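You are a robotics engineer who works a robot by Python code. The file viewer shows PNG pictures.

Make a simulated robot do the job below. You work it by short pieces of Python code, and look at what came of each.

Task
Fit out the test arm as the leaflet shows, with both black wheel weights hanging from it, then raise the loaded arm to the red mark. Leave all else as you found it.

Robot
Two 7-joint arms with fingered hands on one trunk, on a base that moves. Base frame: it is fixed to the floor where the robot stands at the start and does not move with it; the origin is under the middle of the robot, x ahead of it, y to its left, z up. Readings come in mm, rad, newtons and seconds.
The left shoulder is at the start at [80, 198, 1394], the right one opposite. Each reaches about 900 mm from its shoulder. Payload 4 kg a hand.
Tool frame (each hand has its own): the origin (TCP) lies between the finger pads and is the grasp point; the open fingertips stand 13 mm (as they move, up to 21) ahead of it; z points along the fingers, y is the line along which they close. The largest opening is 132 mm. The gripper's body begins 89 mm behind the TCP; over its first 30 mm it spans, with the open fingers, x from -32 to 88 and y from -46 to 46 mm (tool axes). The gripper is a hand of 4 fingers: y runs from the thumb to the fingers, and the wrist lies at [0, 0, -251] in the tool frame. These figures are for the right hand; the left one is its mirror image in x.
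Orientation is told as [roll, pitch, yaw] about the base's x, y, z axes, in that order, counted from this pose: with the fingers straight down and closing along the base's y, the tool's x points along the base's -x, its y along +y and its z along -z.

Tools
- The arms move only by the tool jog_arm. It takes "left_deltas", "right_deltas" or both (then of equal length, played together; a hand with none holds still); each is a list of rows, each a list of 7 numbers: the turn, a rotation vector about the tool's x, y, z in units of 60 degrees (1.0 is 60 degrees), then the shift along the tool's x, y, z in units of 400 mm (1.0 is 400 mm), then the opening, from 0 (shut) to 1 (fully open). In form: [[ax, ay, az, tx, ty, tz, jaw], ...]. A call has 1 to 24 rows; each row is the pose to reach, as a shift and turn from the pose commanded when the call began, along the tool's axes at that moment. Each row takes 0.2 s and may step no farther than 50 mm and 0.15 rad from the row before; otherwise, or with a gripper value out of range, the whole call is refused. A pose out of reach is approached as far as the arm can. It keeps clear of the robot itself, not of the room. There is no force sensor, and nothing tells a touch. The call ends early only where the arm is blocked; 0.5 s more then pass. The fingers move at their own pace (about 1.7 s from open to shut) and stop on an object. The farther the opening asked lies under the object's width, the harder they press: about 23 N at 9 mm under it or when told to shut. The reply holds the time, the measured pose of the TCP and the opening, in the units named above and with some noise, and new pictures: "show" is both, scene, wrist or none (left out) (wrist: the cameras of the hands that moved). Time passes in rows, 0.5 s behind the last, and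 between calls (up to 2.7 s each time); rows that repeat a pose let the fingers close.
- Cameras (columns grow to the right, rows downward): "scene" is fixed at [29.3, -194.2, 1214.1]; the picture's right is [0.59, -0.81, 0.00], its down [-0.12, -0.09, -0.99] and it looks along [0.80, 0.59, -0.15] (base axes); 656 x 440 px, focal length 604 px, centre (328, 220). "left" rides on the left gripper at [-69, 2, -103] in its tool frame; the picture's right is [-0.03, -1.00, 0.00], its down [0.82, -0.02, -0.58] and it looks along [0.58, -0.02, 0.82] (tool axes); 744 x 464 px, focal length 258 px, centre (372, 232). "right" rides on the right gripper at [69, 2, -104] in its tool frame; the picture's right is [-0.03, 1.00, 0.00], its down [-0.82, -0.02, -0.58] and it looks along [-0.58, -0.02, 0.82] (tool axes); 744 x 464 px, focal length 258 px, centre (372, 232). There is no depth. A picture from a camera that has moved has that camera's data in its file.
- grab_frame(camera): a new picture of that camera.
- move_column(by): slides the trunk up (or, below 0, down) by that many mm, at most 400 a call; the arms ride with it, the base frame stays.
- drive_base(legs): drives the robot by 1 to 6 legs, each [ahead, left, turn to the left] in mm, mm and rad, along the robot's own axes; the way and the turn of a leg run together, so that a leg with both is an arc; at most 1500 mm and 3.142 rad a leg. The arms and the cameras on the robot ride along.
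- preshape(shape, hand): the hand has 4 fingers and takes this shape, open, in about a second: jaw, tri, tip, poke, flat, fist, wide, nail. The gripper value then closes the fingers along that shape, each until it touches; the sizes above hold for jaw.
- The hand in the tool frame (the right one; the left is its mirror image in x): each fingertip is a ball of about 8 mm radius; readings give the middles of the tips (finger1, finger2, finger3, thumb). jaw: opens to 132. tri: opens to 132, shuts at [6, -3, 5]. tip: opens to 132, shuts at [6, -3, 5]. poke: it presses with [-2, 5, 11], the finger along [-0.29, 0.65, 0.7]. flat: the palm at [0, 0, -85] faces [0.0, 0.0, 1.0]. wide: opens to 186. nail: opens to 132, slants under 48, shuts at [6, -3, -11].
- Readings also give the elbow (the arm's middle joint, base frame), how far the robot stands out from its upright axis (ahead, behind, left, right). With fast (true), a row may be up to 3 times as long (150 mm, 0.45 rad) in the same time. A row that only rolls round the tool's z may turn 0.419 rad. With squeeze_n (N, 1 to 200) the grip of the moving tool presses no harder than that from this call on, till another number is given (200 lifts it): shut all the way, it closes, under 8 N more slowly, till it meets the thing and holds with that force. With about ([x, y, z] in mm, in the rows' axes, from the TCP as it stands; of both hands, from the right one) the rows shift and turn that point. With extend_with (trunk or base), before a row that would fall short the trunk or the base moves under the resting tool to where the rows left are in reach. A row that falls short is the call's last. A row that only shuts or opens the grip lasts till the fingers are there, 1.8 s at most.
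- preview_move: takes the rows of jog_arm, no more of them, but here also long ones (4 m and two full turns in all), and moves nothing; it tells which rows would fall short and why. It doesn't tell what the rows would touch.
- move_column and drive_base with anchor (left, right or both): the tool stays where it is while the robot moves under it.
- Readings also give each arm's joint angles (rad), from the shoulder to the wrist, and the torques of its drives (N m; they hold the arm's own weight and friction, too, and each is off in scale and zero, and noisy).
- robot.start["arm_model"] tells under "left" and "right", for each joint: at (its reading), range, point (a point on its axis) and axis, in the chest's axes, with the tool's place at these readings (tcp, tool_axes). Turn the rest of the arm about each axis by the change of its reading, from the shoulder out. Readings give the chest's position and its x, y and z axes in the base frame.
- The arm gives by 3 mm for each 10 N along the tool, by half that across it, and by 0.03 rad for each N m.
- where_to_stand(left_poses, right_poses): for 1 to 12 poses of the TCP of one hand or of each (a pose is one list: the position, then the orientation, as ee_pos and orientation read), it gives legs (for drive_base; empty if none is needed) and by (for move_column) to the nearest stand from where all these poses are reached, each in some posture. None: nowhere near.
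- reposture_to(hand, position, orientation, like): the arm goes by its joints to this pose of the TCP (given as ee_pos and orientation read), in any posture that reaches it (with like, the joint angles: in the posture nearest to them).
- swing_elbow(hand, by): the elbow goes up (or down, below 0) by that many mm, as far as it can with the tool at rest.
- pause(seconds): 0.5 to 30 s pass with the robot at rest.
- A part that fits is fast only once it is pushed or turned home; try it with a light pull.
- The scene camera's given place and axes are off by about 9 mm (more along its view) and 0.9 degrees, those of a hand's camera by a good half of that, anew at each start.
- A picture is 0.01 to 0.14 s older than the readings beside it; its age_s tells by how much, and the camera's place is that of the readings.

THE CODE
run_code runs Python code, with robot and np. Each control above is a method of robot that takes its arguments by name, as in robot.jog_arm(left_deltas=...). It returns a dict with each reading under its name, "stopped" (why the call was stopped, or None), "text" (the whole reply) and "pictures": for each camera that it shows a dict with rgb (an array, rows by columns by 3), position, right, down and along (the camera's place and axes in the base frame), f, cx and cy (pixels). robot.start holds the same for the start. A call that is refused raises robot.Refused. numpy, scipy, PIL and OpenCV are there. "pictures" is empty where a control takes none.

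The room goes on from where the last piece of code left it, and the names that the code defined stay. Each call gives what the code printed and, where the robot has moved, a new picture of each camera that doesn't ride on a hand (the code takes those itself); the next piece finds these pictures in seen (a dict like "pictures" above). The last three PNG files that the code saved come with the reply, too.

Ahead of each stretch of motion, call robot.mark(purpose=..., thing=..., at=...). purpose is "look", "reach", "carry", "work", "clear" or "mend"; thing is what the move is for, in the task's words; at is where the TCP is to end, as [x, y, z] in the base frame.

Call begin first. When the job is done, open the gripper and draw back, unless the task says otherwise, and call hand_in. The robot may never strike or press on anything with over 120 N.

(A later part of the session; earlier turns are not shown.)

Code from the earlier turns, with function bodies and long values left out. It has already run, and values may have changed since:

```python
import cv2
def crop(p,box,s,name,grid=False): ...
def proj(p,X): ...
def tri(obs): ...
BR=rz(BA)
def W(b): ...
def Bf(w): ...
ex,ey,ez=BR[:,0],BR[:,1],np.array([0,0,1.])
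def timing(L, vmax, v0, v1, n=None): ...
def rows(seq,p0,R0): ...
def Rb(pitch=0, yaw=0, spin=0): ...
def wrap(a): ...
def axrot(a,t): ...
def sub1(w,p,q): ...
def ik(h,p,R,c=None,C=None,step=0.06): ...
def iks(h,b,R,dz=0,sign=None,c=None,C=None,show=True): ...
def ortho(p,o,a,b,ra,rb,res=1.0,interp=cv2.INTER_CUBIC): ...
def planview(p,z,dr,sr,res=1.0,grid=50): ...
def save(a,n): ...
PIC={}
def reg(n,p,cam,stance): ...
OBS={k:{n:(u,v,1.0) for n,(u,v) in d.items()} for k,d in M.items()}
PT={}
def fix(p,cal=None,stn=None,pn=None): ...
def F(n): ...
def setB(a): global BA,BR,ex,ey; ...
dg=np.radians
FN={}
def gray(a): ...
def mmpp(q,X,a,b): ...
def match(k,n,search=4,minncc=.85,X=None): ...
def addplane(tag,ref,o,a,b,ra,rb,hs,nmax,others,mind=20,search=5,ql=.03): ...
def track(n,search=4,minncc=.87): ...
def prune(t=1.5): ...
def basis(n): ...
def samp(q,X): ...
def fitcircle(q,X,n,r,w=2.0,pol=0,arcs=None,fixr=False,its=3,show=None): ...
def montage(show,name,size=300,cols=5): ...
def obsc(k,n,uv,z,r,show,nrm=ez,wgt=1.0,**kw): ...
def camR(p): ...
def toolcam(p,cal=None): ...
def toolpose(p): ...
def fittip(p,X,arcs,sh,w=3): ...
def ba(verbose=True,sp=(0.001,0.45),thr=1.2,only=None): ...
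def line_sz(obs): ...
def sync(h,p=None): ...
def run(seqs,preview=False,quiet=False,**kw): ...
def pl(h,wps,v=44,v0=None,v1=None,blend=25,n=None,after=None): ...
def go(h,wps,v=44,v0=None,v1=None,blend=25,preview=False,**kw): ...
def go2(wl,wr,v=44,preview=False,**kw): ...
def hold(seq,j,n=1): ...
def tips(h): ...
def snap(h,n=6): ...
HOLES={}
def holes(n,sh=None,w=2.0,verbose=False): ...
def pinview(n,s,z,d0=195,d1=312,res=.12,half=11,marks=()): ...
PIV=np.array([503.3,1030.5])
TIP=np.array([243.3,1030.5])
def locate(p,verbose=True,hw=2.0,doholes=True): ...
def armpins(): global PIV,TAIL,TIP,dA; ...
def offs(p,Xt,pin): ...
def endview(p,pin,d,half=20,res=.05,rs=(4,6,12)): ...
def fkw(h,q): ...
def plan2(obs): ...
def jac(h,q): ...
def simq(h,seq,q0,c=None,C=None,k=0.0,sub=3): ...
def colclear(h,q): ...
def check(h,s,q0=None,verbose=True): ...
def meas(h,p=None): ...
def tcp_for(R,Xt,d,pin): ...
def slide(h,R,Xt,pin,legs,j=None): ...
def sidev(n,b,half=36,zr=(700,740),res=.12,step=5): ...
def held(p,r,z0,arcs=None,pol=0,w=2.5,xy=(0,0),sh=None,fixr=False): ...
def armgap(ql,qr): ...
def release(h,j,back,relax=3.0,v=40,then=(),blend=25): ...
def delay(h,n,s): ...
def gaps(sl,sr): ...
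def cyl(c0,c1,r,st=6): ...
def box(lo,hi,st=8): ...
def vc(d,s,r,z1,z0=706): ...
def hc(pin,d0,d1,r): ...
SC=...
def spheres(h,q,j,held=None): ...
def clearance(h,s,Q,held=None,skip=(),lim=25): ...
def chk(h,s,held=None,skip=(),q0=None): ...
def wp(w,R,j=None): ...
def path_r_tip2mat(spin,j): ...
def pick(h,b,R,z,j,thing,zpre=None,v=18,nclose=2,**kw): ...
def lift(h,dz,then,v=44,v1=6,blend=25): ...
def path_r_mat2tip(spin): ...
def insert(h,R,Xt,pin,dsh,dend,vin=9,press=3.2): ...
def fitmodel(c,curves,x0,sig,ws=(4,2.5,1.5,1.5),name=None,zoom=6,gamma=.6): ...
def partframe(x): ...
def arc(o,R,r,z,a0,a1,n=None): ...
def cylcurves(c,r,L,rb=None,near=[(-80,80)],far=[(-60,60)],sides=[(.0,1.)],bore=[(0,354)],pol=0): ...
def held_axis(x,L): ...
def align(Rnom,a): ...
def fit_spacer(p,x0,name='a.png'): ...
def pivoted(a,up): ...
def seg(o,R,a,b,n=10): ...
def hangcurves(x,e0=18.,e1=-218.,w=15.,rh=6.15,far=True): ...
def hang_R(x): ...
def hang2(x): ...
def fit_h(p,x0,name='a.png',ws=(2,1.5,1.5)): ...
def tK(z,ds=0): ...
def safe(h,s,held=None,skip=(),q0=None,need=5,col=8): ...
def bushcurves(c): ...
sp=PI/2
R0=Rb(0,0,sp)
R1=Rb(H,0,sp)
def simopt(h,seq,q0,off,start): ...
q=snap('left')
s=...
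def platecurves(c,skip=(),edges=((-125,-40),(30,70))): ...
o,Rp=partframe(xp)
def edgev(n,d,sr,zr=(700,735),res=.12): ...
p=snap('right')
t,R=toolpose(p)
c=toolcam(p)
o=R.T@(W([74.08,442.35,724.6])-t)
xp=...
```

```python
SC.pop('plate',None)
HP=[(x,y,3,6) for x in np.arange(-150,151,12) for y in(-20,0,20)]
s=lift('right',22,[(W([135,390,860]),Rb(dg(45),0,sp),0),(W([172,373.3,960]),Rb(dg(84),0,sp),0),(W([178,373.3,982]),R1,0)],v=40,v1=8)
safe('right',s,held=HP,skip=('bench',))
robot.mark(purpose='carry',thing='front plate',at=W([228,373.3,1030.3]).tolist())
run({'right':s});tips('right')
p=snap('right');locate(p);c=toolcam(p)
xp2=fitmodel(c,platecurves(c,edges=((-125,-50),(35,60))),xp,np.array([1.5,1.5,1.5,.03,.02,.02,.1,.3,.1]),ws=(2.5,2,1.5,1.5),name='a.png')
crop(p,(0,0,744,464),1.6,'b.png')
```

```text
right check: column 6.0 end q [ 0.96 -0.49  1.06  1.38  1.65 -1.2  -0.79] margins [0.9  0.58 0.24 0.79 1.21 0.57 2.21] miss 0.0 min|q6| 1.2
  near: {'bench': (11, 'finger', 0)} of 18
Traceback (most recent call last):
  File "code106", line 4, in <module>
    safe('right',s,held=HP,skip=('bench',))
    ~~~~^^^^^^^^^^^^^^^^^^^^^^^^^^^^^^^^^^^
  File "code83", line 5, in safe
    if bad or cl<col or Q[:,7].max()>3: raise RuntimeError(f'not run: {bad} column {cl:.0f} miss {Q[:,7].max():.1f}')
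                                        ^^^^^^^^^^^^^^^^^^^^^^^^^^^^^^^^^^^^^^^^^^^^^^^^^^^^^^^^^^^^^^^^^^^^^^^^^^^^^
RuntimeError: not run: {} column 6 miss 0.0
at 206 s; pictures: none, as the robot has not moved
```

```python
best=[]
for w in [[(W([150,375,810]),Rb(dg(25),0,sp),0),(W([175,365,900]),Rb(dg(60),0,sp),0)],
          [(W([150,360,810]),Rb(dg(30),0,sp),0),(W([170,350,890]),Rb(dg(65),0,sp),0)],
          [(W([150,375,800]),Rb(dg(35),0,sp),0),(W([175,365,880]),Rb(dg(70),0,sp),0)],
          [(W([140,350,810]),Rb(dg(30),0,sp),0),(W([172,345,910]),Rb(dg(65),0,sp),0)]]:
    s=lift('right',22,w+[(W([182,373.3,985]),R1,0)],v=40,v1=8)
    Q=chk('right',s,held=HP);print([round(colclear('right',q)) for q in Q])
```

```text
right check: column 18.0 end q [ 0.95 -0.47  1.05  1.38  1.64 -1.19 -0.78] margins [0.92 0.67 0.25 0.79 1.22 0.57 2.22] miss 0.0 min|q6| 1.19
  near: {'bench': (11, 'finger', 0), 'hangerOn': (20, 'held', 7)} of 18
[42, 41, 41, 42, 47, 52, 57, 51, 42, 34, 28, 24, 21, 19, 18, 19, 19, 19]
right check: column 19.0 end q [ 0.95 -0.48  1.06  1.38  1.64 -1.19 -0.78] margins [0.9  0.67 0.25 0.79 1.22 0.57 2.22] miss 0.0 min|q6| 1.19
  near: {'bench': (11, 'finger', 0), 'hangerOn': (21, 'held', 8)} of 18
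[42, 41, 41, 41, 44, 47, 51, 53, 45, 36, 30, 27, 25, 23, 21, 20, 19, 19]
right check: column 19.0 end q [ 0.95 -0.47  1.05  1.39  1.64 -1.19 -0.78] margins [0.91 0.67 0.25 0.79 1.22 0.57 2.22] miss 0.0 min|q6| 1.19
  near: {'bench': (11, 'finger', 0), 'hangerOn': (20, 'held', 9)} of 18
[42, 41, 41, 39, 38, 37, 37, 38, 36, 29, 23, 20, 20, 20, 19, 19, 19, 19]
right check: column 19.0 end q [ 0.95 -0.48  1.06  1.38  1.64 -1.19 -0.79] margins [0.9  0.67 0.25 0.79 1.22 0.57 2.22] miss 0.0 min|q6| 1.19
  near: {'bench': (11, 'finger', 0)} of 18
[42, 41, 41, 41, 43, 46, 49, 52, 44, 37, 32, 30, 28, 25, 22, 20, 19, 19]
at 206 s; pictures: none, as the robot has not moved
```

```python
s=lift('right',22,[(W([143,372,815]),Rb(dg(27),0,sp),0),(W([172,365,905]),Rb(dg(62),0,sp),0),(W([182,373.3,985]),R1,0)],v=40,v1=8)
safe('right',s,held=HP,skip=('bench',))
robot.mark(purpose='carry',thing='front plate',at=W([228,373.3,1030.3]).tolist())
run({'right':s});tips('right')
p=snap('right');locate(p);c=toolcam(p)
xp2=fitmodel(c,platecurves(c,edges=((-125,-50),(35,60))),xp,np.array([1.5,1.5,1.5,.03,.02,.02,.1,.3,.1]),ws=(2.5,2,1.5,1.5),name='a.png')
crop(p,(0,0,744,464),1.6,'b.png')
```

```text
right check: column 18.0 end q [ 0.95 -0.48  1.05  1.38  1.64 -1.19 -0.78] margins [0.92 0.66 0.25 0.79 1.22 0.57 2.22] miss 0.0 min|q6| 1.19
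  near: {'bench': (11, 'finger', 0)} of 18
right at [184.  372.4 983.6] err [ 2.  -0.9 -1.4] rot [-1.  1.  1.] grip 47.0 q [ 0.96 -0.48  1.07  1.36  1.65 -1.2  -0.79] t 210.6
right tips [[18.0, 31.0, 4.8], [-18.0, 31.1, 3.6], [-18.5, -30.5, 5.4], [18.3, -31.6, 4.8]] w 47.0
pic R57
R57 tracked 1 holes 0 med 0.13 max 0.13 pn [-0.7 -0.2 -0.4] [ 0.  -0.4  0.2] []
fit [-0.178  0.123 -0.022 -0.005 -0.002  0.001  2.81   4.342 25.97 ] sd [0.051 0.026 0.094 0.003 0.001 0.    0.023 0.104 0.035] med 0.13 n 272
at 211 s; pictures: scene, a.png, b.png
```

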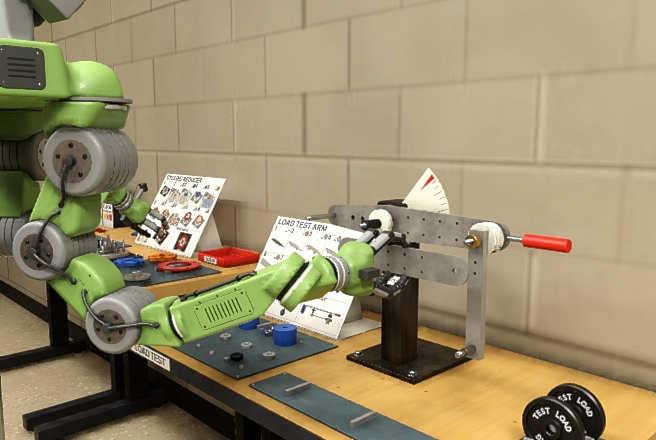

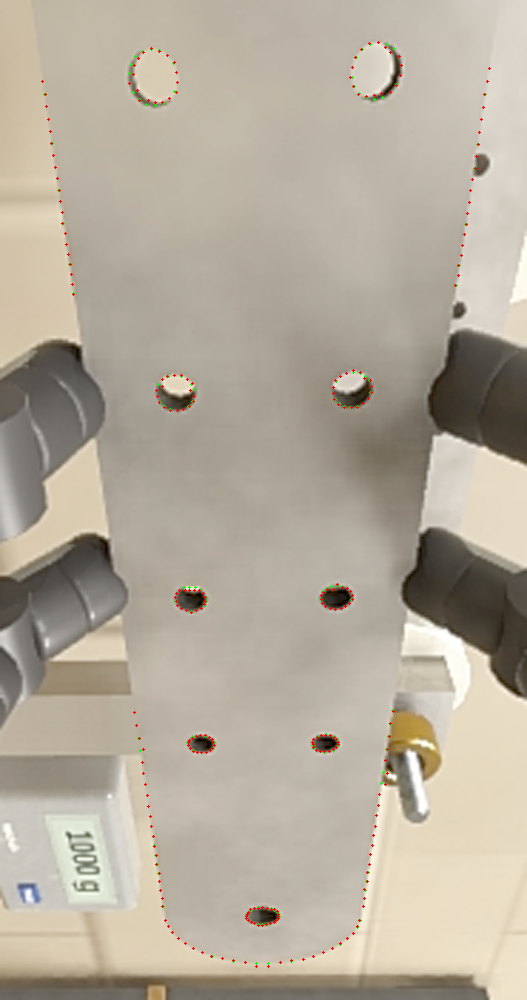

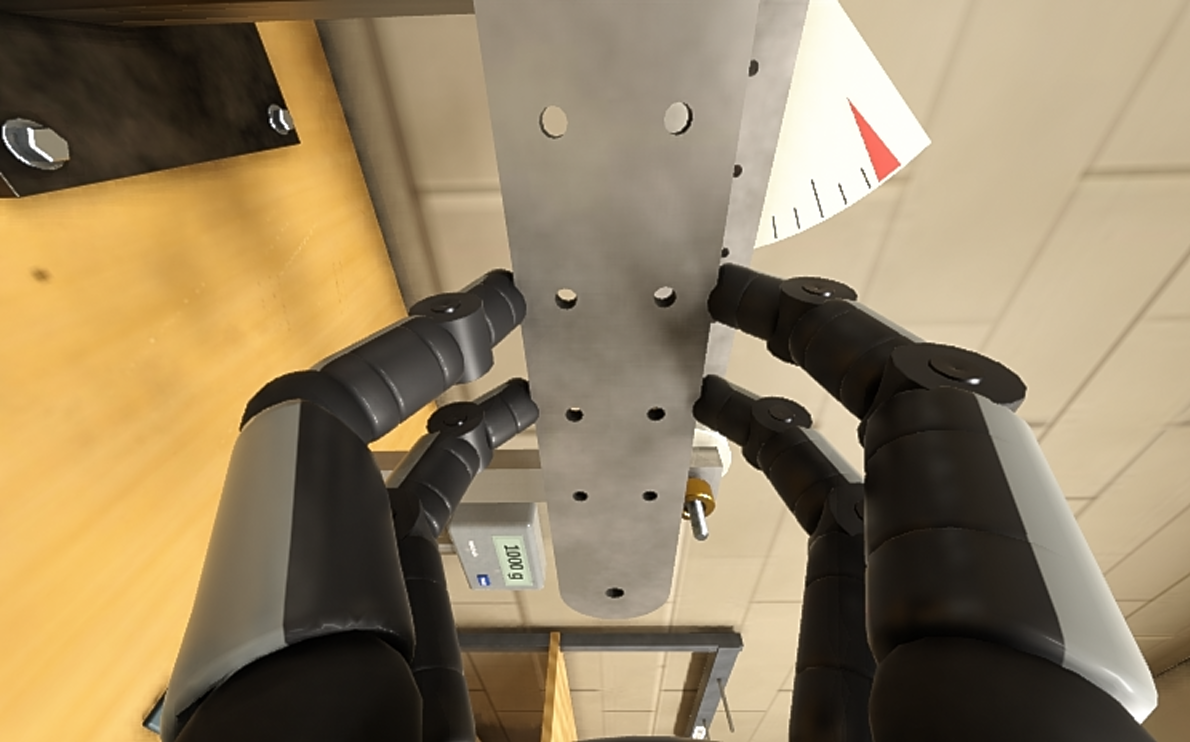

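```python
print({k:Bf(v).round().tolist() for k,v in PT.items()})
q=F('R57')
def frontv(n,d,sr,zr,res=.25):
    q=F(n) if isinstance(n,str) else n
    return ortho(q,W([d,0,0]),-ey,-ez,(-sr[1],-sr[0]),(-zr[1],-zr[0]),res).copy()
save(np.vstack([np.hstack([frontv(n,325,(320,520),(1040,1200),.5) for n in row]) for row in (('R57','R2','S'),('R16','R53','R1'))]),'a.png')
```

```text
{'spA': [289.0, 177.0, 700.0], 'spB': [278.0, 369.0, 700.0], 'spC': [262.0, 472.0, 700.0], 'spD': [163.0, 504.0, 700.0], 'spE': [289.0, 659.0, 700.0], 'spF': [320.0, 642.0, 700.0], 'spG': [409.0, 122.0, 701.0], 'm2BR': [322.0, 682.0, 706.0], 'm2FR': [37.0, 682.0, 707.0], 'm1FL': [37.0, 626.0, 707.0], 'm1BL': [121.0, 626.0, 707.0], 'm1BR': [120.0, 22.0, 705.0], 'wFL': [171.0, 125.0, 705.0], 'wFR': [171.0, 11.0, 704.0], 'wBL': [327.0, 125.0, 704.0], 'bFR': [303.0, 424.0, 715.0], 'bFL': [302.0, 583.0, 716.0], 'bBL': [385.0, 595.0, 799.0], 'bBR': [480.0, 423.0, 717.0], 'blue1': [258.0, 944.0, 746.0], 'blue2': [246.0, 777.0, 746.0], 'pul1': [155.0, 724.0, 729.0], 'h1b': [303.0, 443.0, 1014.0], 'h2b': [303.0, 403.0, 1014.0], 'h3b': [303.0, 363.0, 1014.0], 'h4b': [303.0, 323.0, 1014.0], 'h1t': [303.0, 443.0, 1046.0], 'h2t': [303.0, 403.0, 1046.0], 'h3t': [303.0, 363.0, 1046.0], 'hbig1': [303.0, 573.0, 1031.0], 'hbig2': [304.0, 603.0, 1030.0], 'leafBR': [357.0, 708.0, 705.0], 'phole': [74.0, 313.0, 725.0], 'bush1': [78.0, 263.0, 717.0], 'leafTR': [506.0, 708.0, 965.0], 'lf0': [498.0, 1069.0, 951.0], 'lf1': [498.0, 948.0, 951.0], 'lf2': [485.0, 792.0, 928.0], 'lf3': [498.0, 925.0, 951.0], 'lf4': [496.0, 986.0, 949.0], 'lf5': [497.0, 1010.0, 949.0], 'lf7': [504.0, 901.0, 958.0], 'lf8': [489.0, 1033.0, 936.0], 'lf9': [446.0, 1033.0, 861.0], 'lf10': [485.0, 871.0, 927.0], 'lf12': [441.0, 953.0, 852.0], 'lf13':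 [485.0, 952.0, 928.0], 'lf14': [441.0, 872.0, 852.0], 'lf16': [440.0, 787.0, 851.0], 'lf18': [401.0, 864.0, 783.0], 'lf19': [385.0, 906.0, 756.0], 'lf20': [462.0, 1056.0, 888.0], 'lf21': [420.0, 919.0, 815.0], 'lf22': [425.0, 942.0, 825.0], 'lf23': [461.0, 986.0, 886.0], 'lf24': [381.0, 820.0, 748.0], 'lf25': [399.0, 800.0, 780.0], 'lf26': [400.0, 827.0, 780.0], 'lf27': [376.0, 870.0, 740.0], 'lf28': [384.0, 765.0, 753.0], 'lf29': [421.0, 993.0, 817.0], 'lf30': [426.0, 1024.0, 825.0], 'lf31': [464.0, 1016.0, 893.0], 'lf32': [467.0, 751.0, 898.0], 'lf33': [416.0, 760.0, 810.0], 'lf34': [453.0, 750.0, 873.0], 'lf36': [384.0, 855.0, 754.0], 'lf37': [483.0, 848.0, 927.0], 'lf38': [441.0, 1062.0, 851.0], 'lf39': [401.0, 847.0, 784.0], 'lf40': [483.0, 742.0, 926.0], 'lf41': [427.0, 858.0, 829.0], 'lf42': [484.0, 821.0, 927.0], 'lf43': [484.0, 1062.0, 927.0], 'lf44': [440.0, 928.0, 850.0], 'lf45': [424.0, 875.0, 822.0], 'lf46': [484.0, 984.0, 926.0], 'lf47': [440.0, 847.0, 850.0], 'lf48': [441.0, 984.0, 849.0], 'lf49': [460.0, 963.0, 886.0], 'lf50': [484.0, 900.0, 927.0], 'lf51': [461.0, 883.0, 886.0], 'lf52': [424.0, 896.0, 823.0], 'lf53': [464.0, 860.0, 893.0], 'lf54': [440.0, 903.0, 850.0], 'lf56': [422.0, 963.0, 820.0], 'lf57': [393.0, 988.0, 768.0], 'lf58': [440.0, 820.0, 850.0], 'lf59': [462.0, 815.0, 889.0], 'lf60': [467.0, 722.0, 898.0], 'lf62': [422.0, 802.0, 820.0], 'lf64': [440.0, 739.0, 850.0], 'lf65': [394.0, 1008.0, 770.0], 'lf66': [490.0, 726.0, 938.0], 'lf67': [372.0, 764.0, 733.0], 'lf68': [464.0, 932.0, 892.0], 'lf69': [461.0, 835.0, 888.0], 'lf70': [420.0, 1074.0, 798.0], 'lf71': [412.0, 819.0, 802.0], 'lf72': [461.0, 902.0, 887.0], 'lf73': [373.0, 941.0, 733.0], 'lf74': [410.0, 984.0, 799.0], 'lf75': [410.0, 908.0, 799.0], 'lf76': [472.0, 774.0, 906.0], 'lf77':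 [383.0, 941.0, 751.0], 'lf78': [468.0, 951.0, 900.0], 'lf79': [467.0, 1036.0, 897.0], 'lf81': [474.0, 795.0, 909.0], 'lf83': [390.0, 927.0, 765.0], 'lf89': [422.0, 823.0, 821.0], 'lg0': [401.0, 864.0, 783.0], 'lg2': [420.0, 919.0, 815.0], 'lg3': [376.0, 870.0, 740.0], 'lg4': [419.0, 1085.0, 814.0], 'lg5': [420.0, 993.0, 816.0], 'lg6': [377.0, 829.0, 741.0], 'lg8': [379.0, 1082.0, 744.0], 'lg9': [397.0, 1063.0, 775.0], 'lg12': [392.0, 988.0, 767.0], 'lg13': [397.0, 1090.0, 775.0], 'lg14': [384.0, 855.0, 755.0], 'lg15': [423.0, 964.0, 820.0], 'lg16': [394.0, 1008.0, 769.0], 'lg17': [424.0, 896.0, 823.0], 'lg20': [410.0, 988.0, 798.0], 'lg21': [410.0, 907.0, 798.0], 'lg23': [397.0, 1044.0, 775.0], 'lg24': [388.0, 1067.0, 759.0], 'lg25': [421.0, 1040.0, 817.0], 'lg28': [389.0, 952.0, 752.0], 'lg31': [405.0, 1081.0, 789.0], 'lg33': [405.0, 959.0, 789.0], 'lg34': [404.0, 880.0, 788.0], 'lg35': [377.0, 1058.0, 741.0], 'lg36': [406.0, 1037.0, 791.0], 'lh0': [498.0, 925.0, 951.0], 'lh1': [485.0, 1035.0, 927.0], 'lh3': [497.0, 1011.0, 949.0], 'lh4': [490.0, 871.0, 937.0], 'lh5': [498.0, 1069.0, 951.0], 'lh6': [498.0, 948.0, 951.0], 'lh7': [485.0, 953.0, 928.0], 'lh8': [504.0, 901.0, 957.0], 'lh9': [490.0, 793.0, 937.0], 'lh10': [446.0, 1033.0, 861.0], 'lh11': [420.0, 1085.0, 815.0], 'lh12': [446.0, 787.0, 861.0], 'lh13': [385.0, 906.0, 755.0], 'lh14': [420.0, 993.0, 816.0], 'lh15': [441.0, 953.0, 851.0], 'lh16': [460.0, 1043.0, 885.0], 'lh17': [401.0, 817.0, 782.0], 'lh18': [420.0, 920.0, 815.0], 'lh19': [426.0, 1024.0, 825.0], 'lh20': [461.0, 987.0, 886.0], 'lh21': [496.0, 1100.0, 946.0], 'lh22': [399.0, 856.0, 780.0], 'lh23': [446.0, 873.0, 861.0], 'lh24': [425.0, 942.0, 824.0], 'lh26': [467.0, 751.0, 899.0], 'lh27': [483.0, 850.0, 927.0], 'lh28': [485.0, 814.0, 929.0], 'lh30':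 [484.0, 1061.0, 927.0], 'lh31': [377.0, 774.0, 741.0], 'lh32': [484.0, 900.0, 927.0], 'lh34': [453.0, 751.0, 873.0], 'lh35': [383.0, 819.0, 751.0], 'lh36': [460.0, 965.0, 886.0], 'lh37': [465.0, 1016.0, 892.0], 'lh39': [416.0, 759.0, 810.0], 'lh41': [484.0, 743.0, 927.0], 'lh42': [423.0, 963.0, 820.0], 'lh43': [441.0, 1060.0, 851.0], 'lh44': [385.0, 855.0, 755.0], 'lh45': [461.0, 802.0, 887.0], 'lh47': [440.0, 901.0, 851.0], 'lh48': [464.0, 860.0, 893.0], 'lh49': [461.0, 883.0, 887.0], 'lh51': [395.0, 1011.0, 772.0], 'lh52': [440.0, 985.0, 850.0], 'lh53': [393.0, 988.0, 768.0], 'lh54': [424.0, 896.0, 823.0], 'lh55': [440.0, 851.0, 850.0], 'lh57': [462.0, 914.0, 888.0], 'lh58': [441.0, 931.0, 851.0], 'lh59': [427.0, 865.0, 827.0], 'bush3': [241.0, 1100.0, 718.0], 'hang0': [92.0, 1100.0, 722.0], 'hang1': [92.0, 1060.0, 722.0], 'hang2': [92.0, 1040.0, 722.0], 'nut3': [285.0, 1100.0, 722.0], 'm2FL': [37.0, 1136.0, 707.0], 'bar1l': [304.0, 1047.0, 707.0], 'bar1r': [305.0, 1039.0, 716.0], 'ma2': [303.0, 1045.0, 718.0], 'pl1': [86.0, 383.0, 725.0], 'pl3': [87.0, 422.0, 725.0], 'pl6': [86.0, 463.0, 724.0], 'nut1': [80.0, 126.0, 720.0], 'ar1': [303.0, 443.0, 1014.0], 'h4t': [303.0, 323.0, 1046.0], 'pul3': [155.0, 903.0, 728.0], 'pul2': [154.0, 814.0, 729.0], 'spacer': [92.0, 712.0, 748.0], 'nut2': [87.0, 758.0, 721.0], 'bush2': [270.0, 712.0, 718.0]}
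at 211 s; pictures: a.png
```

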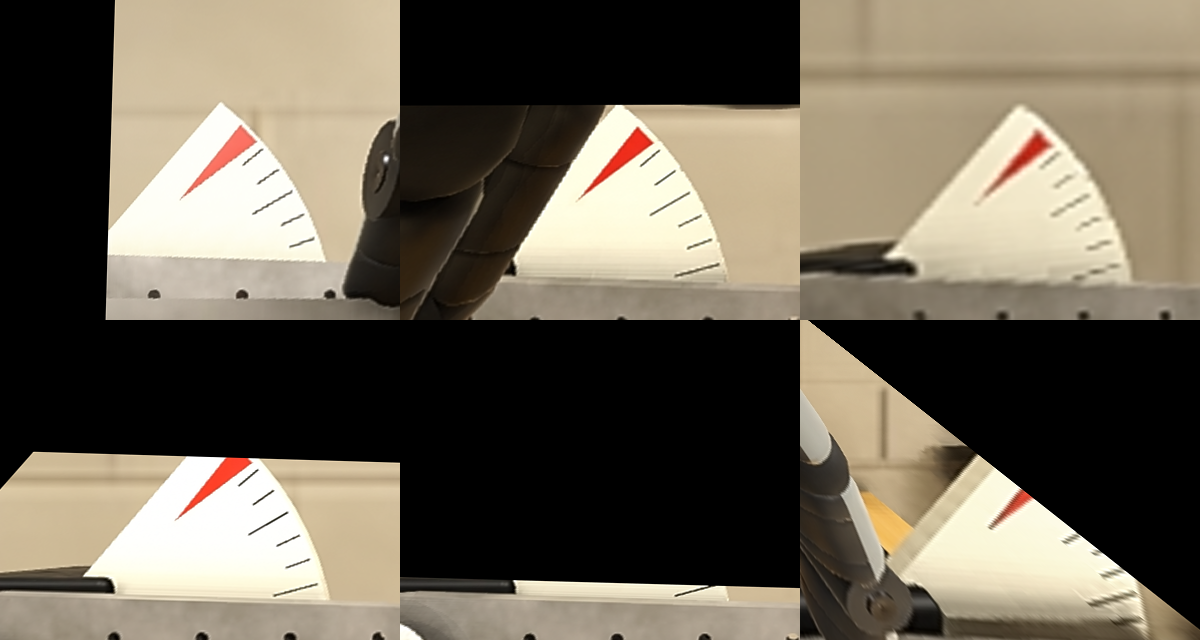

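```python
print(FN['spC'],HOLES)
for n in PIC:
    q=F(n);X=W([325,395,1110]);u=proj(q,X)
    if (X-q['position'])@q['along']>0 and 0<u[0]<744 and 0<u[1]<464: print(n,u.round(),np.round(mmpp(q,X,ey,ez),2),end='; ')
q=F('R57')
save(np.hstack([planview(F(n),716,(280,510),(400,560),.5) for n in('R57','R3','R2','R55')]),'a.png')
```

```text
(array([ 0.985, -0.174, -0.   ]), array([0.174, 0.985, 0.   ]), 9, 'R3') {'h1b': (array([ 303.   ,  443.291, 1015.2  ]), 2.75), 'h1t': (array([ 303.   ,  443.291, 1047.2  ]), 2.75), 'h2b': (array([ 303.   ,  403.291, 1015.2  ]), 2.75), 'h2t': (array([ 303.   ,  403.291, 1047.2  ]), 2.75), 'h3b': (array([ 303.   ,  363.291, 1015.2  ]), 2.75), 'h3t': (array([ 303.   ,  363.291, 1047.2  ]), 2.75), 'h4b': (array([ 303.   ,  323.291, 1015.2  ]), 2.75), 'h4t': (array([ 303.   ,  323.291, 1047.2  ]), 2.75), 'hbig1': (array([ 303.   ,  573.291, 1031.2  ]), 4.55), 'hbig2': (array([ 303.   ,  603.291, 1031.2  ]), 4.55)}
S [434. 187.] [2.01 2.49]; R2 [460. 409.] [0.73 0.96]; R16 [171.  38.] [0.52 0.82]; R17 [15. 27.] [0.26 0.53]; R18 [175.  36.] [0.53 0.83]; R23 [175.  37.] [0.53 0.84]; R26 [172.  42.] [0.53 0.83]; R27 [40. 30.] [0.28 0.56]; R29 [171.  36.] [0.52 0.82]; R30 [68. 29.] [0.31 0.6 ]; R31 [176.  37.] [0.53 0.84]; R57 [527. 110.] [0.69 0.96];
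at 211 s; pictures: a.png
```

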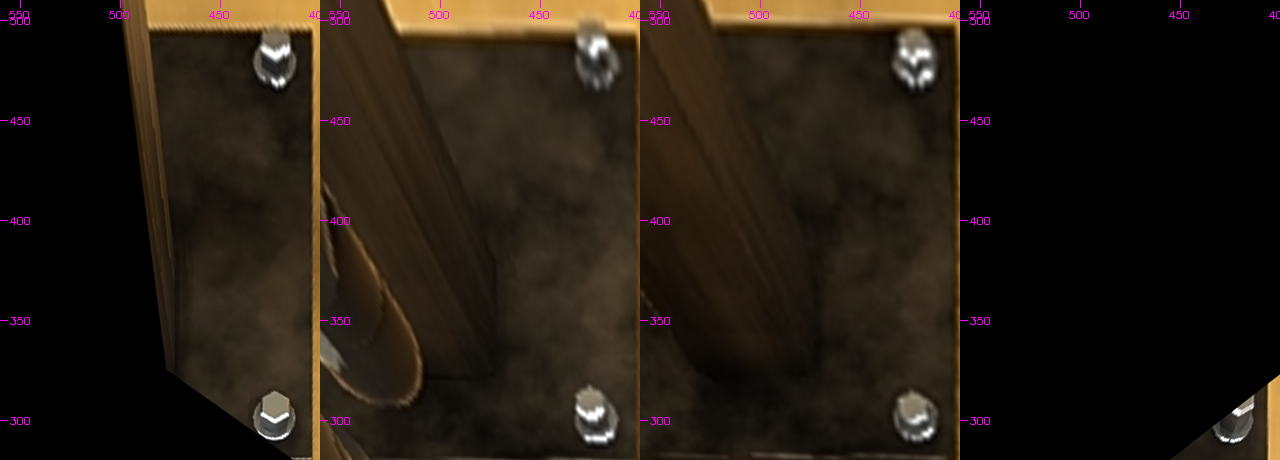

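```python
oth=['R2','R17','R18','R23','R26','R27','R29','R30','R31','R57']
addplane('dl','R16',W([325,0,0]),ey,ez,(352,445),(1068,1140),7,14,oth,mind=7,search=3,ql=.02)
addplane('dm','R57',W([325,0,0]),ey,ez,(375,440),(1110,1162),8,6,['R2','R16','R26','S'],mind=10,search=3,ql=.02)
addplane('bp','R57',W([0,0,713]),ex,ey,(330,510),(398,470),12,10,['R2','R3','R9','R14','R15'],mind=18,search=5,ql=.002)
ba(False);prune();ba(True,only=['R57','R16','R2','R27'])
print({k:(Bf(PT[k]).round(1).tolist(),len(OBS[k]),'R57' in OBS[k]) for k in PT if k[:2] in('dl','dm','bp')})
q=F('R57')
im=cv2.resize(q['rgb'],None,fx=2,fy=2,interpolation=cv2.INTER_CUBIC)
def mk(im,P_,q,s=2,col=(0,255,0),o=(0,0)):
    for u in np.atleast_2d(proj(q,P_)): cv2.circle(im,tuple(((u-o+.5)*s).astype(int).tolist()),1,col,-1)
for k in OBS:
    if 'R57' in OBS[k]: u=OBS[k]['R57'];cv2.circle(im,(int(u[0]*2+1),int(u[1]*2+1)),5,(255,0,255),1)
save(im,'a.png')
def pinmodel(q,pin,d0,d1,r):
    o=W([(d0+d1)/2,*pin]);v=o-q['position'];v-=ex*(v@ex);v/=np.linalg.norm(v);c=np.cross(ex,v);t=np.linspace(0,2*np.pi,24)
    return np.vstack([np.linspace(W([d0,*pin])+sg*r*c,W([d1,*pin])+sg*r*c,12) for sg in(1,-1)]+[W([d0,*pin])+r*(np.cos(t)[:,None]*ey+np.sin(t)[:,None]*ez)])
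x0,y0=415,280;im=cv2.resize(q['rgb'][y0:y0+70,x0:x0+50],None,fx=12,fy=12,interpolation=cv2.INTER_CUBIC)
mk(im,pinmodel(q,TIP,211.3,234,4),q,12,o=(x0,y0));mk(im,pinmodel(q,TIP,235,247,12),q,12,(255,0,0),o=(x0,y0))
x0,y0=440,20;im2=cv2.resize(q['rgb'][y0:y0+168,x0:x0+70],None,fx=5,fy=5,interpolation=cv2.INTER_CUBIC);t=np.linspace(0,2*np.pi,16)
for k in('h1t','h2t','h3t'): mk(im2,PT[k]+2.75*(np.cos(t)[:,None]*ey+np.sin(t)[:,None]*ez),q,5,o=(x0,y0))
save(np.hstack([im,im2]),'b.png')
```

```text
dl 5
dm 3
bp 2
left rot mrad [-5.7 -0.  -2.8] t [-2.52 -0.98  6.09] df -0.0005 sd [0.6 0.5 0.5] [0.18 0.17 0.23]
right rot mrad [ 8.2 -8.5 -2.6] t [-4.86  0.49  5.29] df -0.001 sd [0.3 0.3 0.4] [0.14 0.14 0.23]
stances {0: array([-0.474,  0.34 ,  0.001]), 2: array([0.042, 0.112, 0.001]), 3: array([-0.025, -0.428,  0.002])}
R57 10 med 0.14 pn [-1.4 -0.3  0.1] [-0.1 -0.2  0.4] []
R16 61 med 0.06 pn [-1.8  1.2  1.6] [-0.4 -0.4  0.5] []
R2 97 med 0.13 pn [-0.4 -0.1 -0. ] [-0.1 -0.4 -0.4] []
R27 18 med 0.12 pn [-0.3 -0.4  0.2] [ 0.8 -0.4 -0.3] []
{'dl0': ([324.7, 374.6, 1104.8], 11, True), 'dl1': ([324.6, 381.7, 1115.3], 8, True), 'dl2': ([325.1, 363.9, 1081.3], 11, True), 'dl3': ([325.1, 369.2, 1094.0], 11, True), 'dl4': ([325.7, 360.6, 1069.1], 9, False), 'dm0': ([323.7, 393.8, 1129.5], 2, True), 'dm1': ([324.6, 380.4, 1115.7], 5, True), 'dm2': ([324.3, 410.4, 1147.2], 2, True), 'bp1': ([472.4, 429.7, 715.3], 3, True), 'bp2': ([498.9, 435.8, 714.5], 3, True)}
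at 211 s; pictures: a.png, b.png
```

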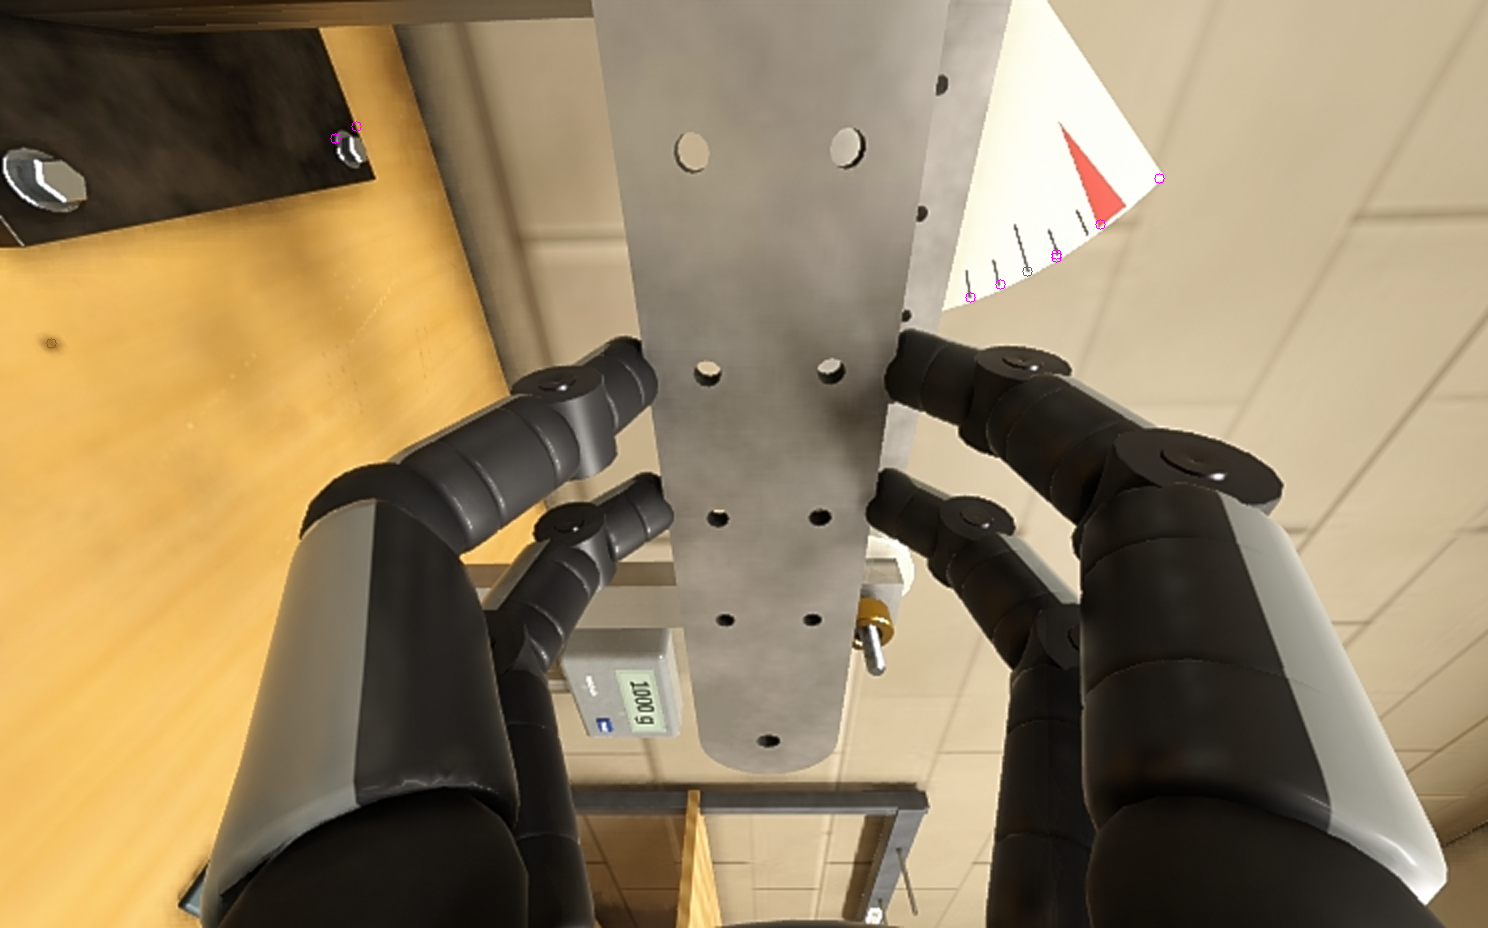

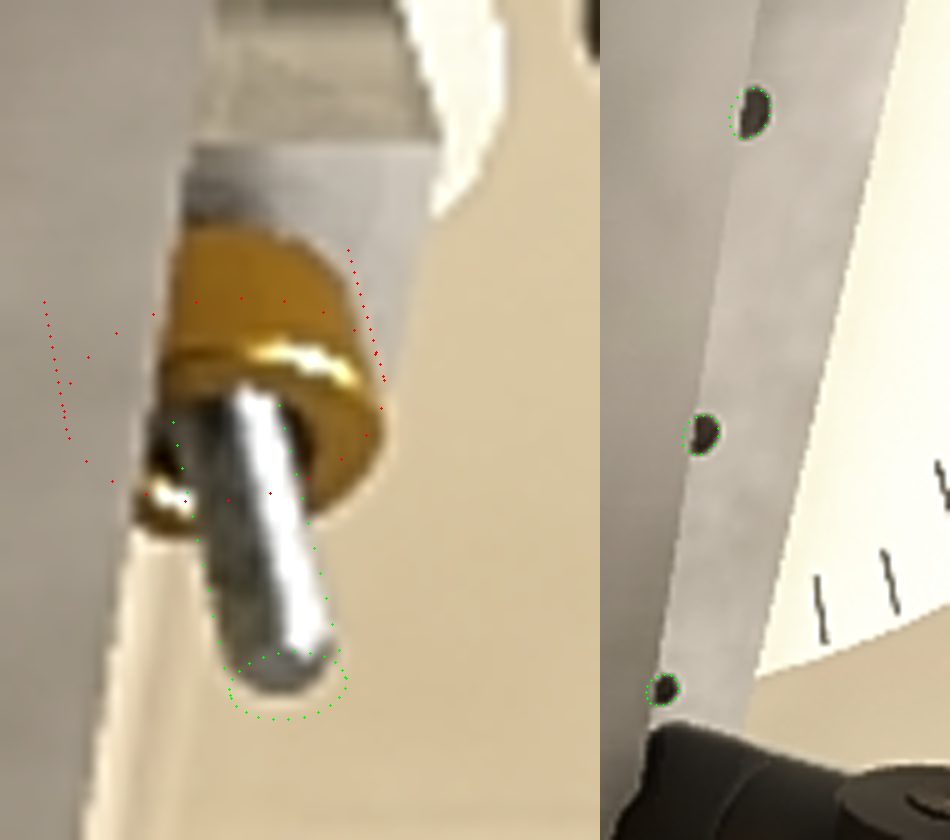

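```python
armpins()
ims=[endview(PIC[n],TIP,212,half=9,res=.06,rs=(3,4)) for n in('R51','R52','R53','R57','R43')]
ims2=[endview(PIC[n],PIV,221,half=9,res=.06,rs=(3,4)) for n in('R53','L32','L34','L35','L36')]
save(np.vstack([np.hstack(ims),np.hstack(ims2)]),'a.png')
save(np.vstack([pinview(n,*TIP,d0=200,d1=265,res=.06,half=14) for n in('R53','R57')]),'b.png')
for n in('R51','R52','R53','R57','R43','L32','L34','L35','L36'): print(n,Bf(F(n)['position']).round())
```

```text
PIV [ 503.17 1030.2 ] TIP [ 243.17 1030.26] TAIL [ 663.17 1030.16] d 303.16 tilt -0.0002 dslope 0.0039
R53 down in strip = [-0.    0.73 -0.68]
R57 down in strip = [ 0.   -0.24 -0.97]
R51 [ 144.  249. 1106.]
R52 [ 151.  249. 1106.]
R53 [  77.  315. 1107.]
R57 [ 84. 439. 981.]
R43 [ 150.  249. 1052.]
L32 [165. 668. 889.]
L34 [165. 670. 870.]
L35 [  85.  458. 1104.]
L36 [ 151.  458. 1103.]
at 211 s; pictures: a.png, b.png
```

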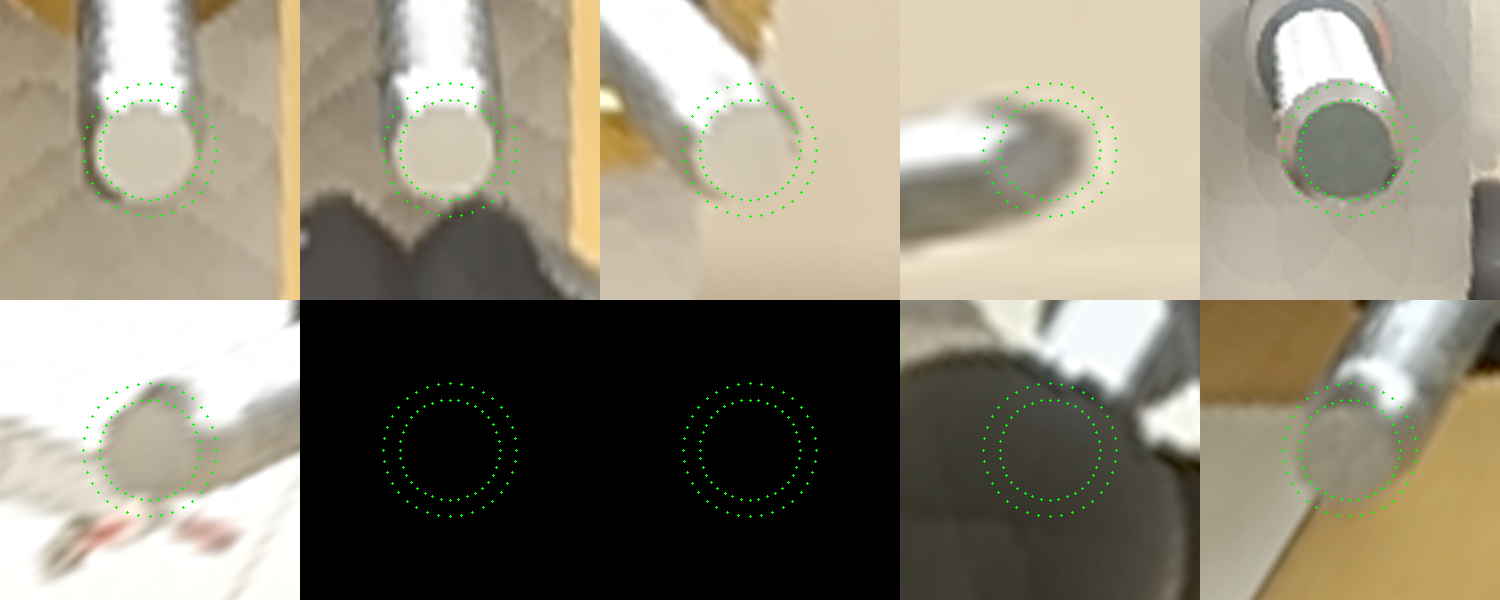

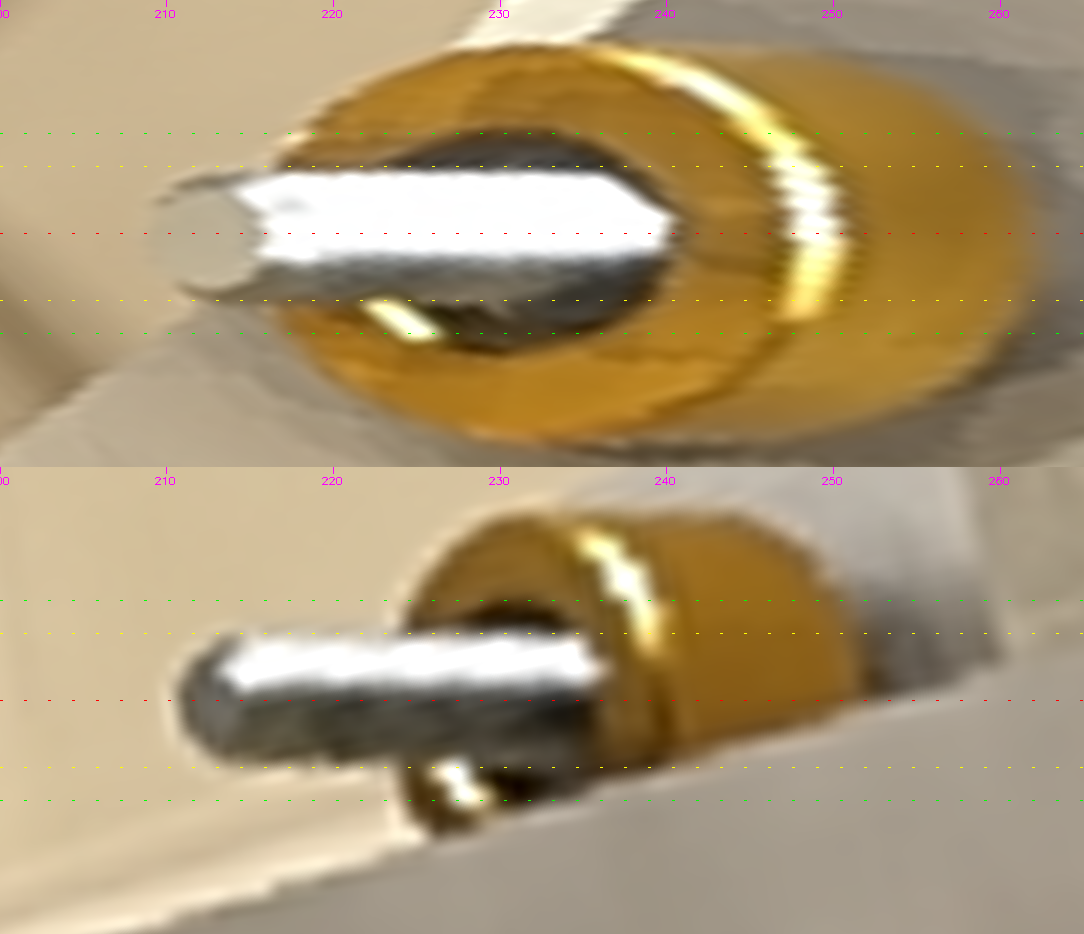

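```python
sh=[]
OBS['tipend']={}
for n in('R51','R52','R43','R53','R57'):
    q=F(n);X0=W([212.2,TIP[0]+.2,TIP[1]]) if n!='R57' else W([212.2,TIP[0]+1,TIP[1]-.2])
    Y,rr,e=fitcircle(q,X0,ex,3.0,w=1.0,pol=0,fixr=True,show=sh);print(n,Bf(Y).round(2),round(rr,2),round(e,2));OBS['tipend'][n]=(*proj(q,Y),1.0)
PT['tipend']=W([212.2,*TIP])
montage(sh,'a.png',size=240)
b=tri([(F('R53'),1107/1.6,278/1.6),(F('R50'),1073/1.6,296/1.6),(F('R57'),483/1.6,581/1.6)]);print(Bf(b[0]),b[1])
save(np.hstack([cv2.resize(PIC[n]['rgb'][y:y+90,x:x+150],None,fx=3.4,fy=3.4,interpolation=cv2.INTER_CUBIC) for n,x,y in(('R50',590,115),('R53',594,105),('R57',250,300))]),'b.png')
```

```text
R51 [ 212.2   243.53 1029.98] 3.0 0.04
R52 [ 212.2   243.55 1029.93] 3.0 0.06
R43 [ 212.2   243.55 1030.13] 3.0 0.06
R53 [ 212.2   243.37 1030.02] 3.0 0.1
R57 [ 212.2   243.72 1030.  ] 3.0 0.11
[ 514.377 -358.296  735.646] [array([-0.5, -0. ]), array([0.6, 0.4]), array([ 0.2, -0.2])]
at 211 s; pictures: a.png, b.png
```

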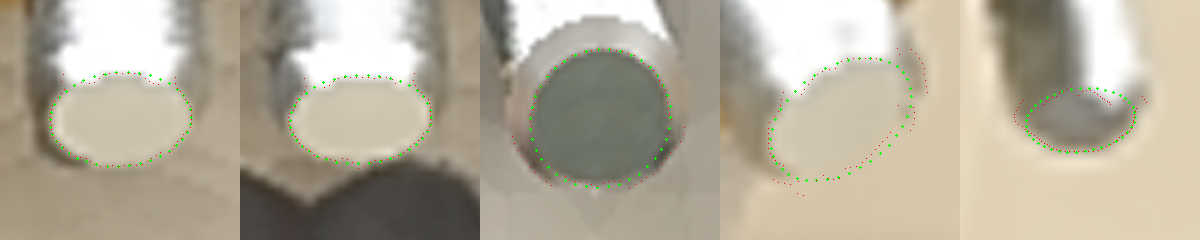

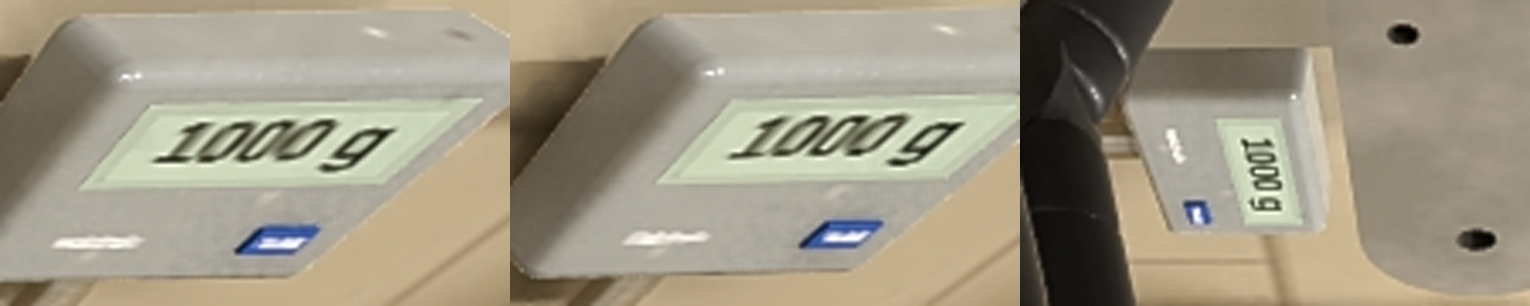

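```python
def T3(a,b,c): return tri([(F('R50'),590+a[0]/3.4-.5,115+a[1]/3.4-.5),(F('R53'),594+(b[0]-510)/3.4-.5,105+b[1]/3.4-.5),(F('R57'),250+(c[0]-1020)/3.4-.5,300+c[1]/3.4-.5)])[0]
A_=T3((150,103),(732,98),(1290,120));B_=T3((80,189),(657,184),(1216,118));C_=T3((388,184),(950,177),(1245,226))
a=(C_-B_)/np.linalg.norm(C_-B_);b=A_-B_;b-=a*(a@b);b/=np.linalg.norm(b);print(Bf(A_),Bf(B_),Bf(C_))
addplane('sc','R57',B_,a,b,(-20,np.linalg.norm(C_-B_)+25),(-70,80),22,6,['R50','R53','R16','R26'],mind=30,search=8,ql=.02)
ba(False);prune();ba(True,only=['R57']);print(Bf(PT['tipend']))
TIPE=Bf(PT['tipend'])[1:];PIVE=TIPE+[260,0.05]
def plate_state(p,x):
    t,R=toolpose(p);o,Rp=partframe(x);a=Bf(t+R@(o+Rp@[-130,0,6]));b=Bf(t+R@(o+Rp@[130,0,6]))
    print('tip hole',a.round(2),'off',(a[1:]-TIPE).round(2),' pivot hole',b.round(2),'off',(b[1:]-PIVE).round(2),'normal',(BR.T@R@Rp[:,2]).round(4))
p=PIC['R57'];c=toolcam(p)
xp2=fitmodel(c,platecurves(c,edges=((-125,-50),(35,60))),xp2,np.array([1.5,1.5,1.5,.03,.02,.02,.1,.3,.1]),ws=(1.5,1.5))
plate_state(p,xp2)
def plate_pose(x,dfar,dz=(0,0)):
    o,Rp=partframe(x);R=R1@Rp.T;return W([dfar,*((TIPE+PIVE)/2+dz)])-R@(o+Rp@[0,0,6]),R
sync('right',p)
s=pl('right',[(plate_pose(xp2,196,(0,-8))[0],plate_pose(xp2,196)[1],0),(*plate_pose(xp2,205),0)],v=16,v0=7,v1=4,blend=8)
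run({'right':s})
p=snap('right',8);locate(p,doholes=False);c=toolcam(p)
xp3=fitmodel(c,platecurves(c,edges=((-125,-50),(35,60))),xp2,np.array([1.5,1.5,1.5,.03,.02,.02,.1,.3,.1]),ws=(1.5,1.5))
plate_state(p,xp3);print([k for k in OBS if p['name'] in OBS[k]])
crop(p,(0,0,744,464),1.6,'b.png')
```

```text
[ 502.869 -195.212  841.623] [ 520.404 -217.891  773.915] [ 523.195 -395.292  771.317]
sc 6
left rot mrad [-5.8 -0.  -2.8] t [-2.53 -0.99  6.1 ] df -0.0005 sd [0.5 0.5 0.5] [0.18 0.17 0.23]
right rot mrad [ 8.1 -8.5 -2.7] t [-4.84  0.47  5.33] df -0.0011 sd [0.3 0.3 0.4] [0.14 0.14 0.22]
stances {0: array([-0.468,  0.315,  0.001]), 2: array([0.047, 0.119, 0.001]), 3: array([ 0.008, -0.334,  0.001])}
R57 17 med 0.10 pn [-1.2 -0.3 -0.5] [-0.1 -0.1  0.5] []
[ 212.073  243.533 1030.143]
fit [-0.221  0.117  0.017 -0.005 -0.002  0.001  2.81   4.341 25.963] sd [0.051 0.026 0.094 0.003 0.001 0.    0.023 0.103 0.036] med 0.13 n 272
tip hole [190.07 242.82 984.02] off [ -0.71 -46.12]  pivot hole [190.31 502.82 984.46] off [ -0.71 -45.73] normal [ 1.    -0.001  0.004]
sync right [ 2.2 -0.2 -0.9] [0.6 0.5 1.2]
right at [ 198.1  373.8 1030. ] err [-0.9  0.  -0. ] rot [ 2. -2.  0.] grip 47.0 q [ 0.92 -0.44  1.15  1.36  1.56 -1.2  -0.64] t 212.3
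pic R58
R58 tracked 12 holes 0 med 0.17 max 0.21 pn [ 0.2  0.  -0.2] [ 0.1 -1.1 -0. ] []
fit [-0.302  0.061  0.083 -0.004 -0.002  0.001  2.82   4.346 25.953] sd [0.048 0.026 0.091 0.003 0.001 0.    0.022 0.103 0.035] med 0.13 n 272
tip hole [ 203.89  243.48 1029.66] off [-0.05 -0.48]  pivot hole [ 204.09  503.48 1030.18] off [-0.05 -0.01] normal [ 1.    -0.001  0.002]
['spA', 'dl0', 'dl1', 'dm0', 'dm1', 'dm2', 'bp1', 'bp2', 'sc0', 'sc1', 'sc2', 'sc3']
at 212 s; pictures: scene, b.png
```

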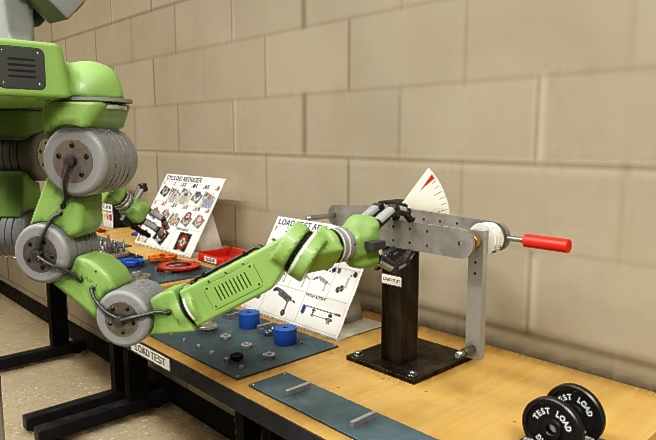

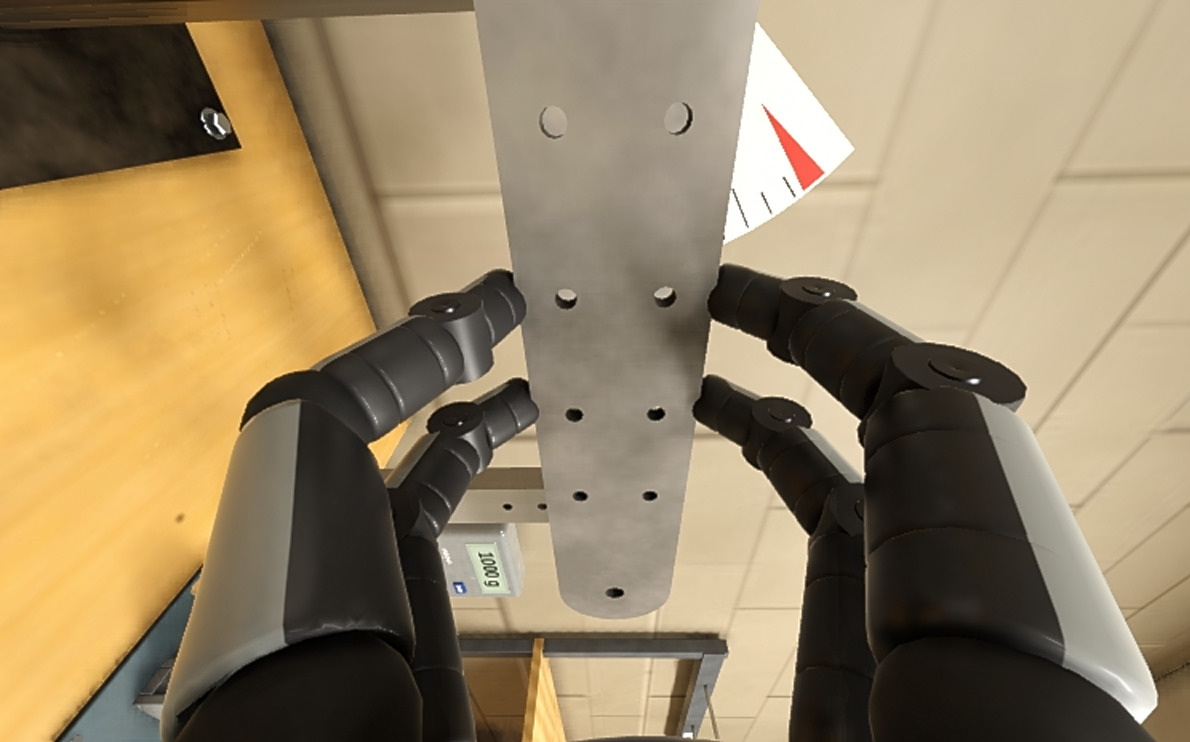

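```python
sync('right',p)
def pchk():
    global p,xq
    p=snap('right',4);locate(p,doholes=False);c=toolcam(p)
    xq=fitmodel(c,platecurves(c,edges=((-125,-50),(35,60))),xp3,np.array([1.5,1.5,1.5,.03,.03,.02,.1,.3,.1]),ws=(2.5,1.5,1.5))
    plate_state(p,xq);t,R=toolpose(p);return (BR.T@R@partframe(xq)[1][:,2])[1]
run({'right':pl('right',[(*plate_pose(xp3,216.5),0)],v=3.2,v0=3.2,v1=2)})
n_=pchk()
if abs(n_)<.006:
    run({'right':pl('right',[(*plate_pose(xp3,225.5),0)],v=3,v0=3,v1=2)})
    n_=pchk()
crop(p,(300,250,470,420),5,'b.png')
```

```text
sync right [-1.1  0.  -0.2] [ 2.1 -2.4 -0.7]
right at [ 211.1  374.  1031. ] err [0.7 0.2 0.9] rot [ 1. -1.  0.] grip 47.0 q [ 0.89 -0.41  1.15  1.34  1.54 -1.18 -0.65] t 214.2
pic R59
R59 tracked 12 holes 0 med 0.08 max 0.21 pn [ 0.1 -0.2 -0.3] [-0.4 -0.1  0.4] []
fit [-0.308  0.097  0.075 -0.004 -0.002  0.001  2.819  4.344 25.955] sd [0.047 0.026 0.09  0.003 0.001 0.    0.022 0.104 0.035] med 0.13 n 272
tip hole [ 216.51  243.92 1030.55] off [0.39 0.41]  pivot hole [ 216.68  503.92 1031.11] off [0.39 0.92] normal [ 1.    -0.001  0.001]
right at [ 220.2  372.9 1030.2] err [ 0.8 -1.   0.1] rot [0. 6. 1.] grip 47.0 q [ 0.87 -0.39  1.14  1.31  1.51 -1.16 -0.64] t 215.5
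pic R60
R60 tracked 10 holes 0 med 0.15 max 0.40 pn [-0.3  0.3  0.3] [-0.3  1.1  0.6] []
fit [-0.342  0.136  0.121 -0.004 -0.002  0.001  2.821  4.527 25.966] sd [0.049 0.026 0.093 0.003 0.001 0.    0.022 0.14  0.035] med 0.13 n 272
tip hole [ 225.85  244.04 1030.4 ] off [0.51 0.25]  pivot hole [ 225.69  504.04 1030.53] off [0.51 0.34] normal [ 1.     0.001 -0.005]
at 215 s; pictures: scene, b.png
```

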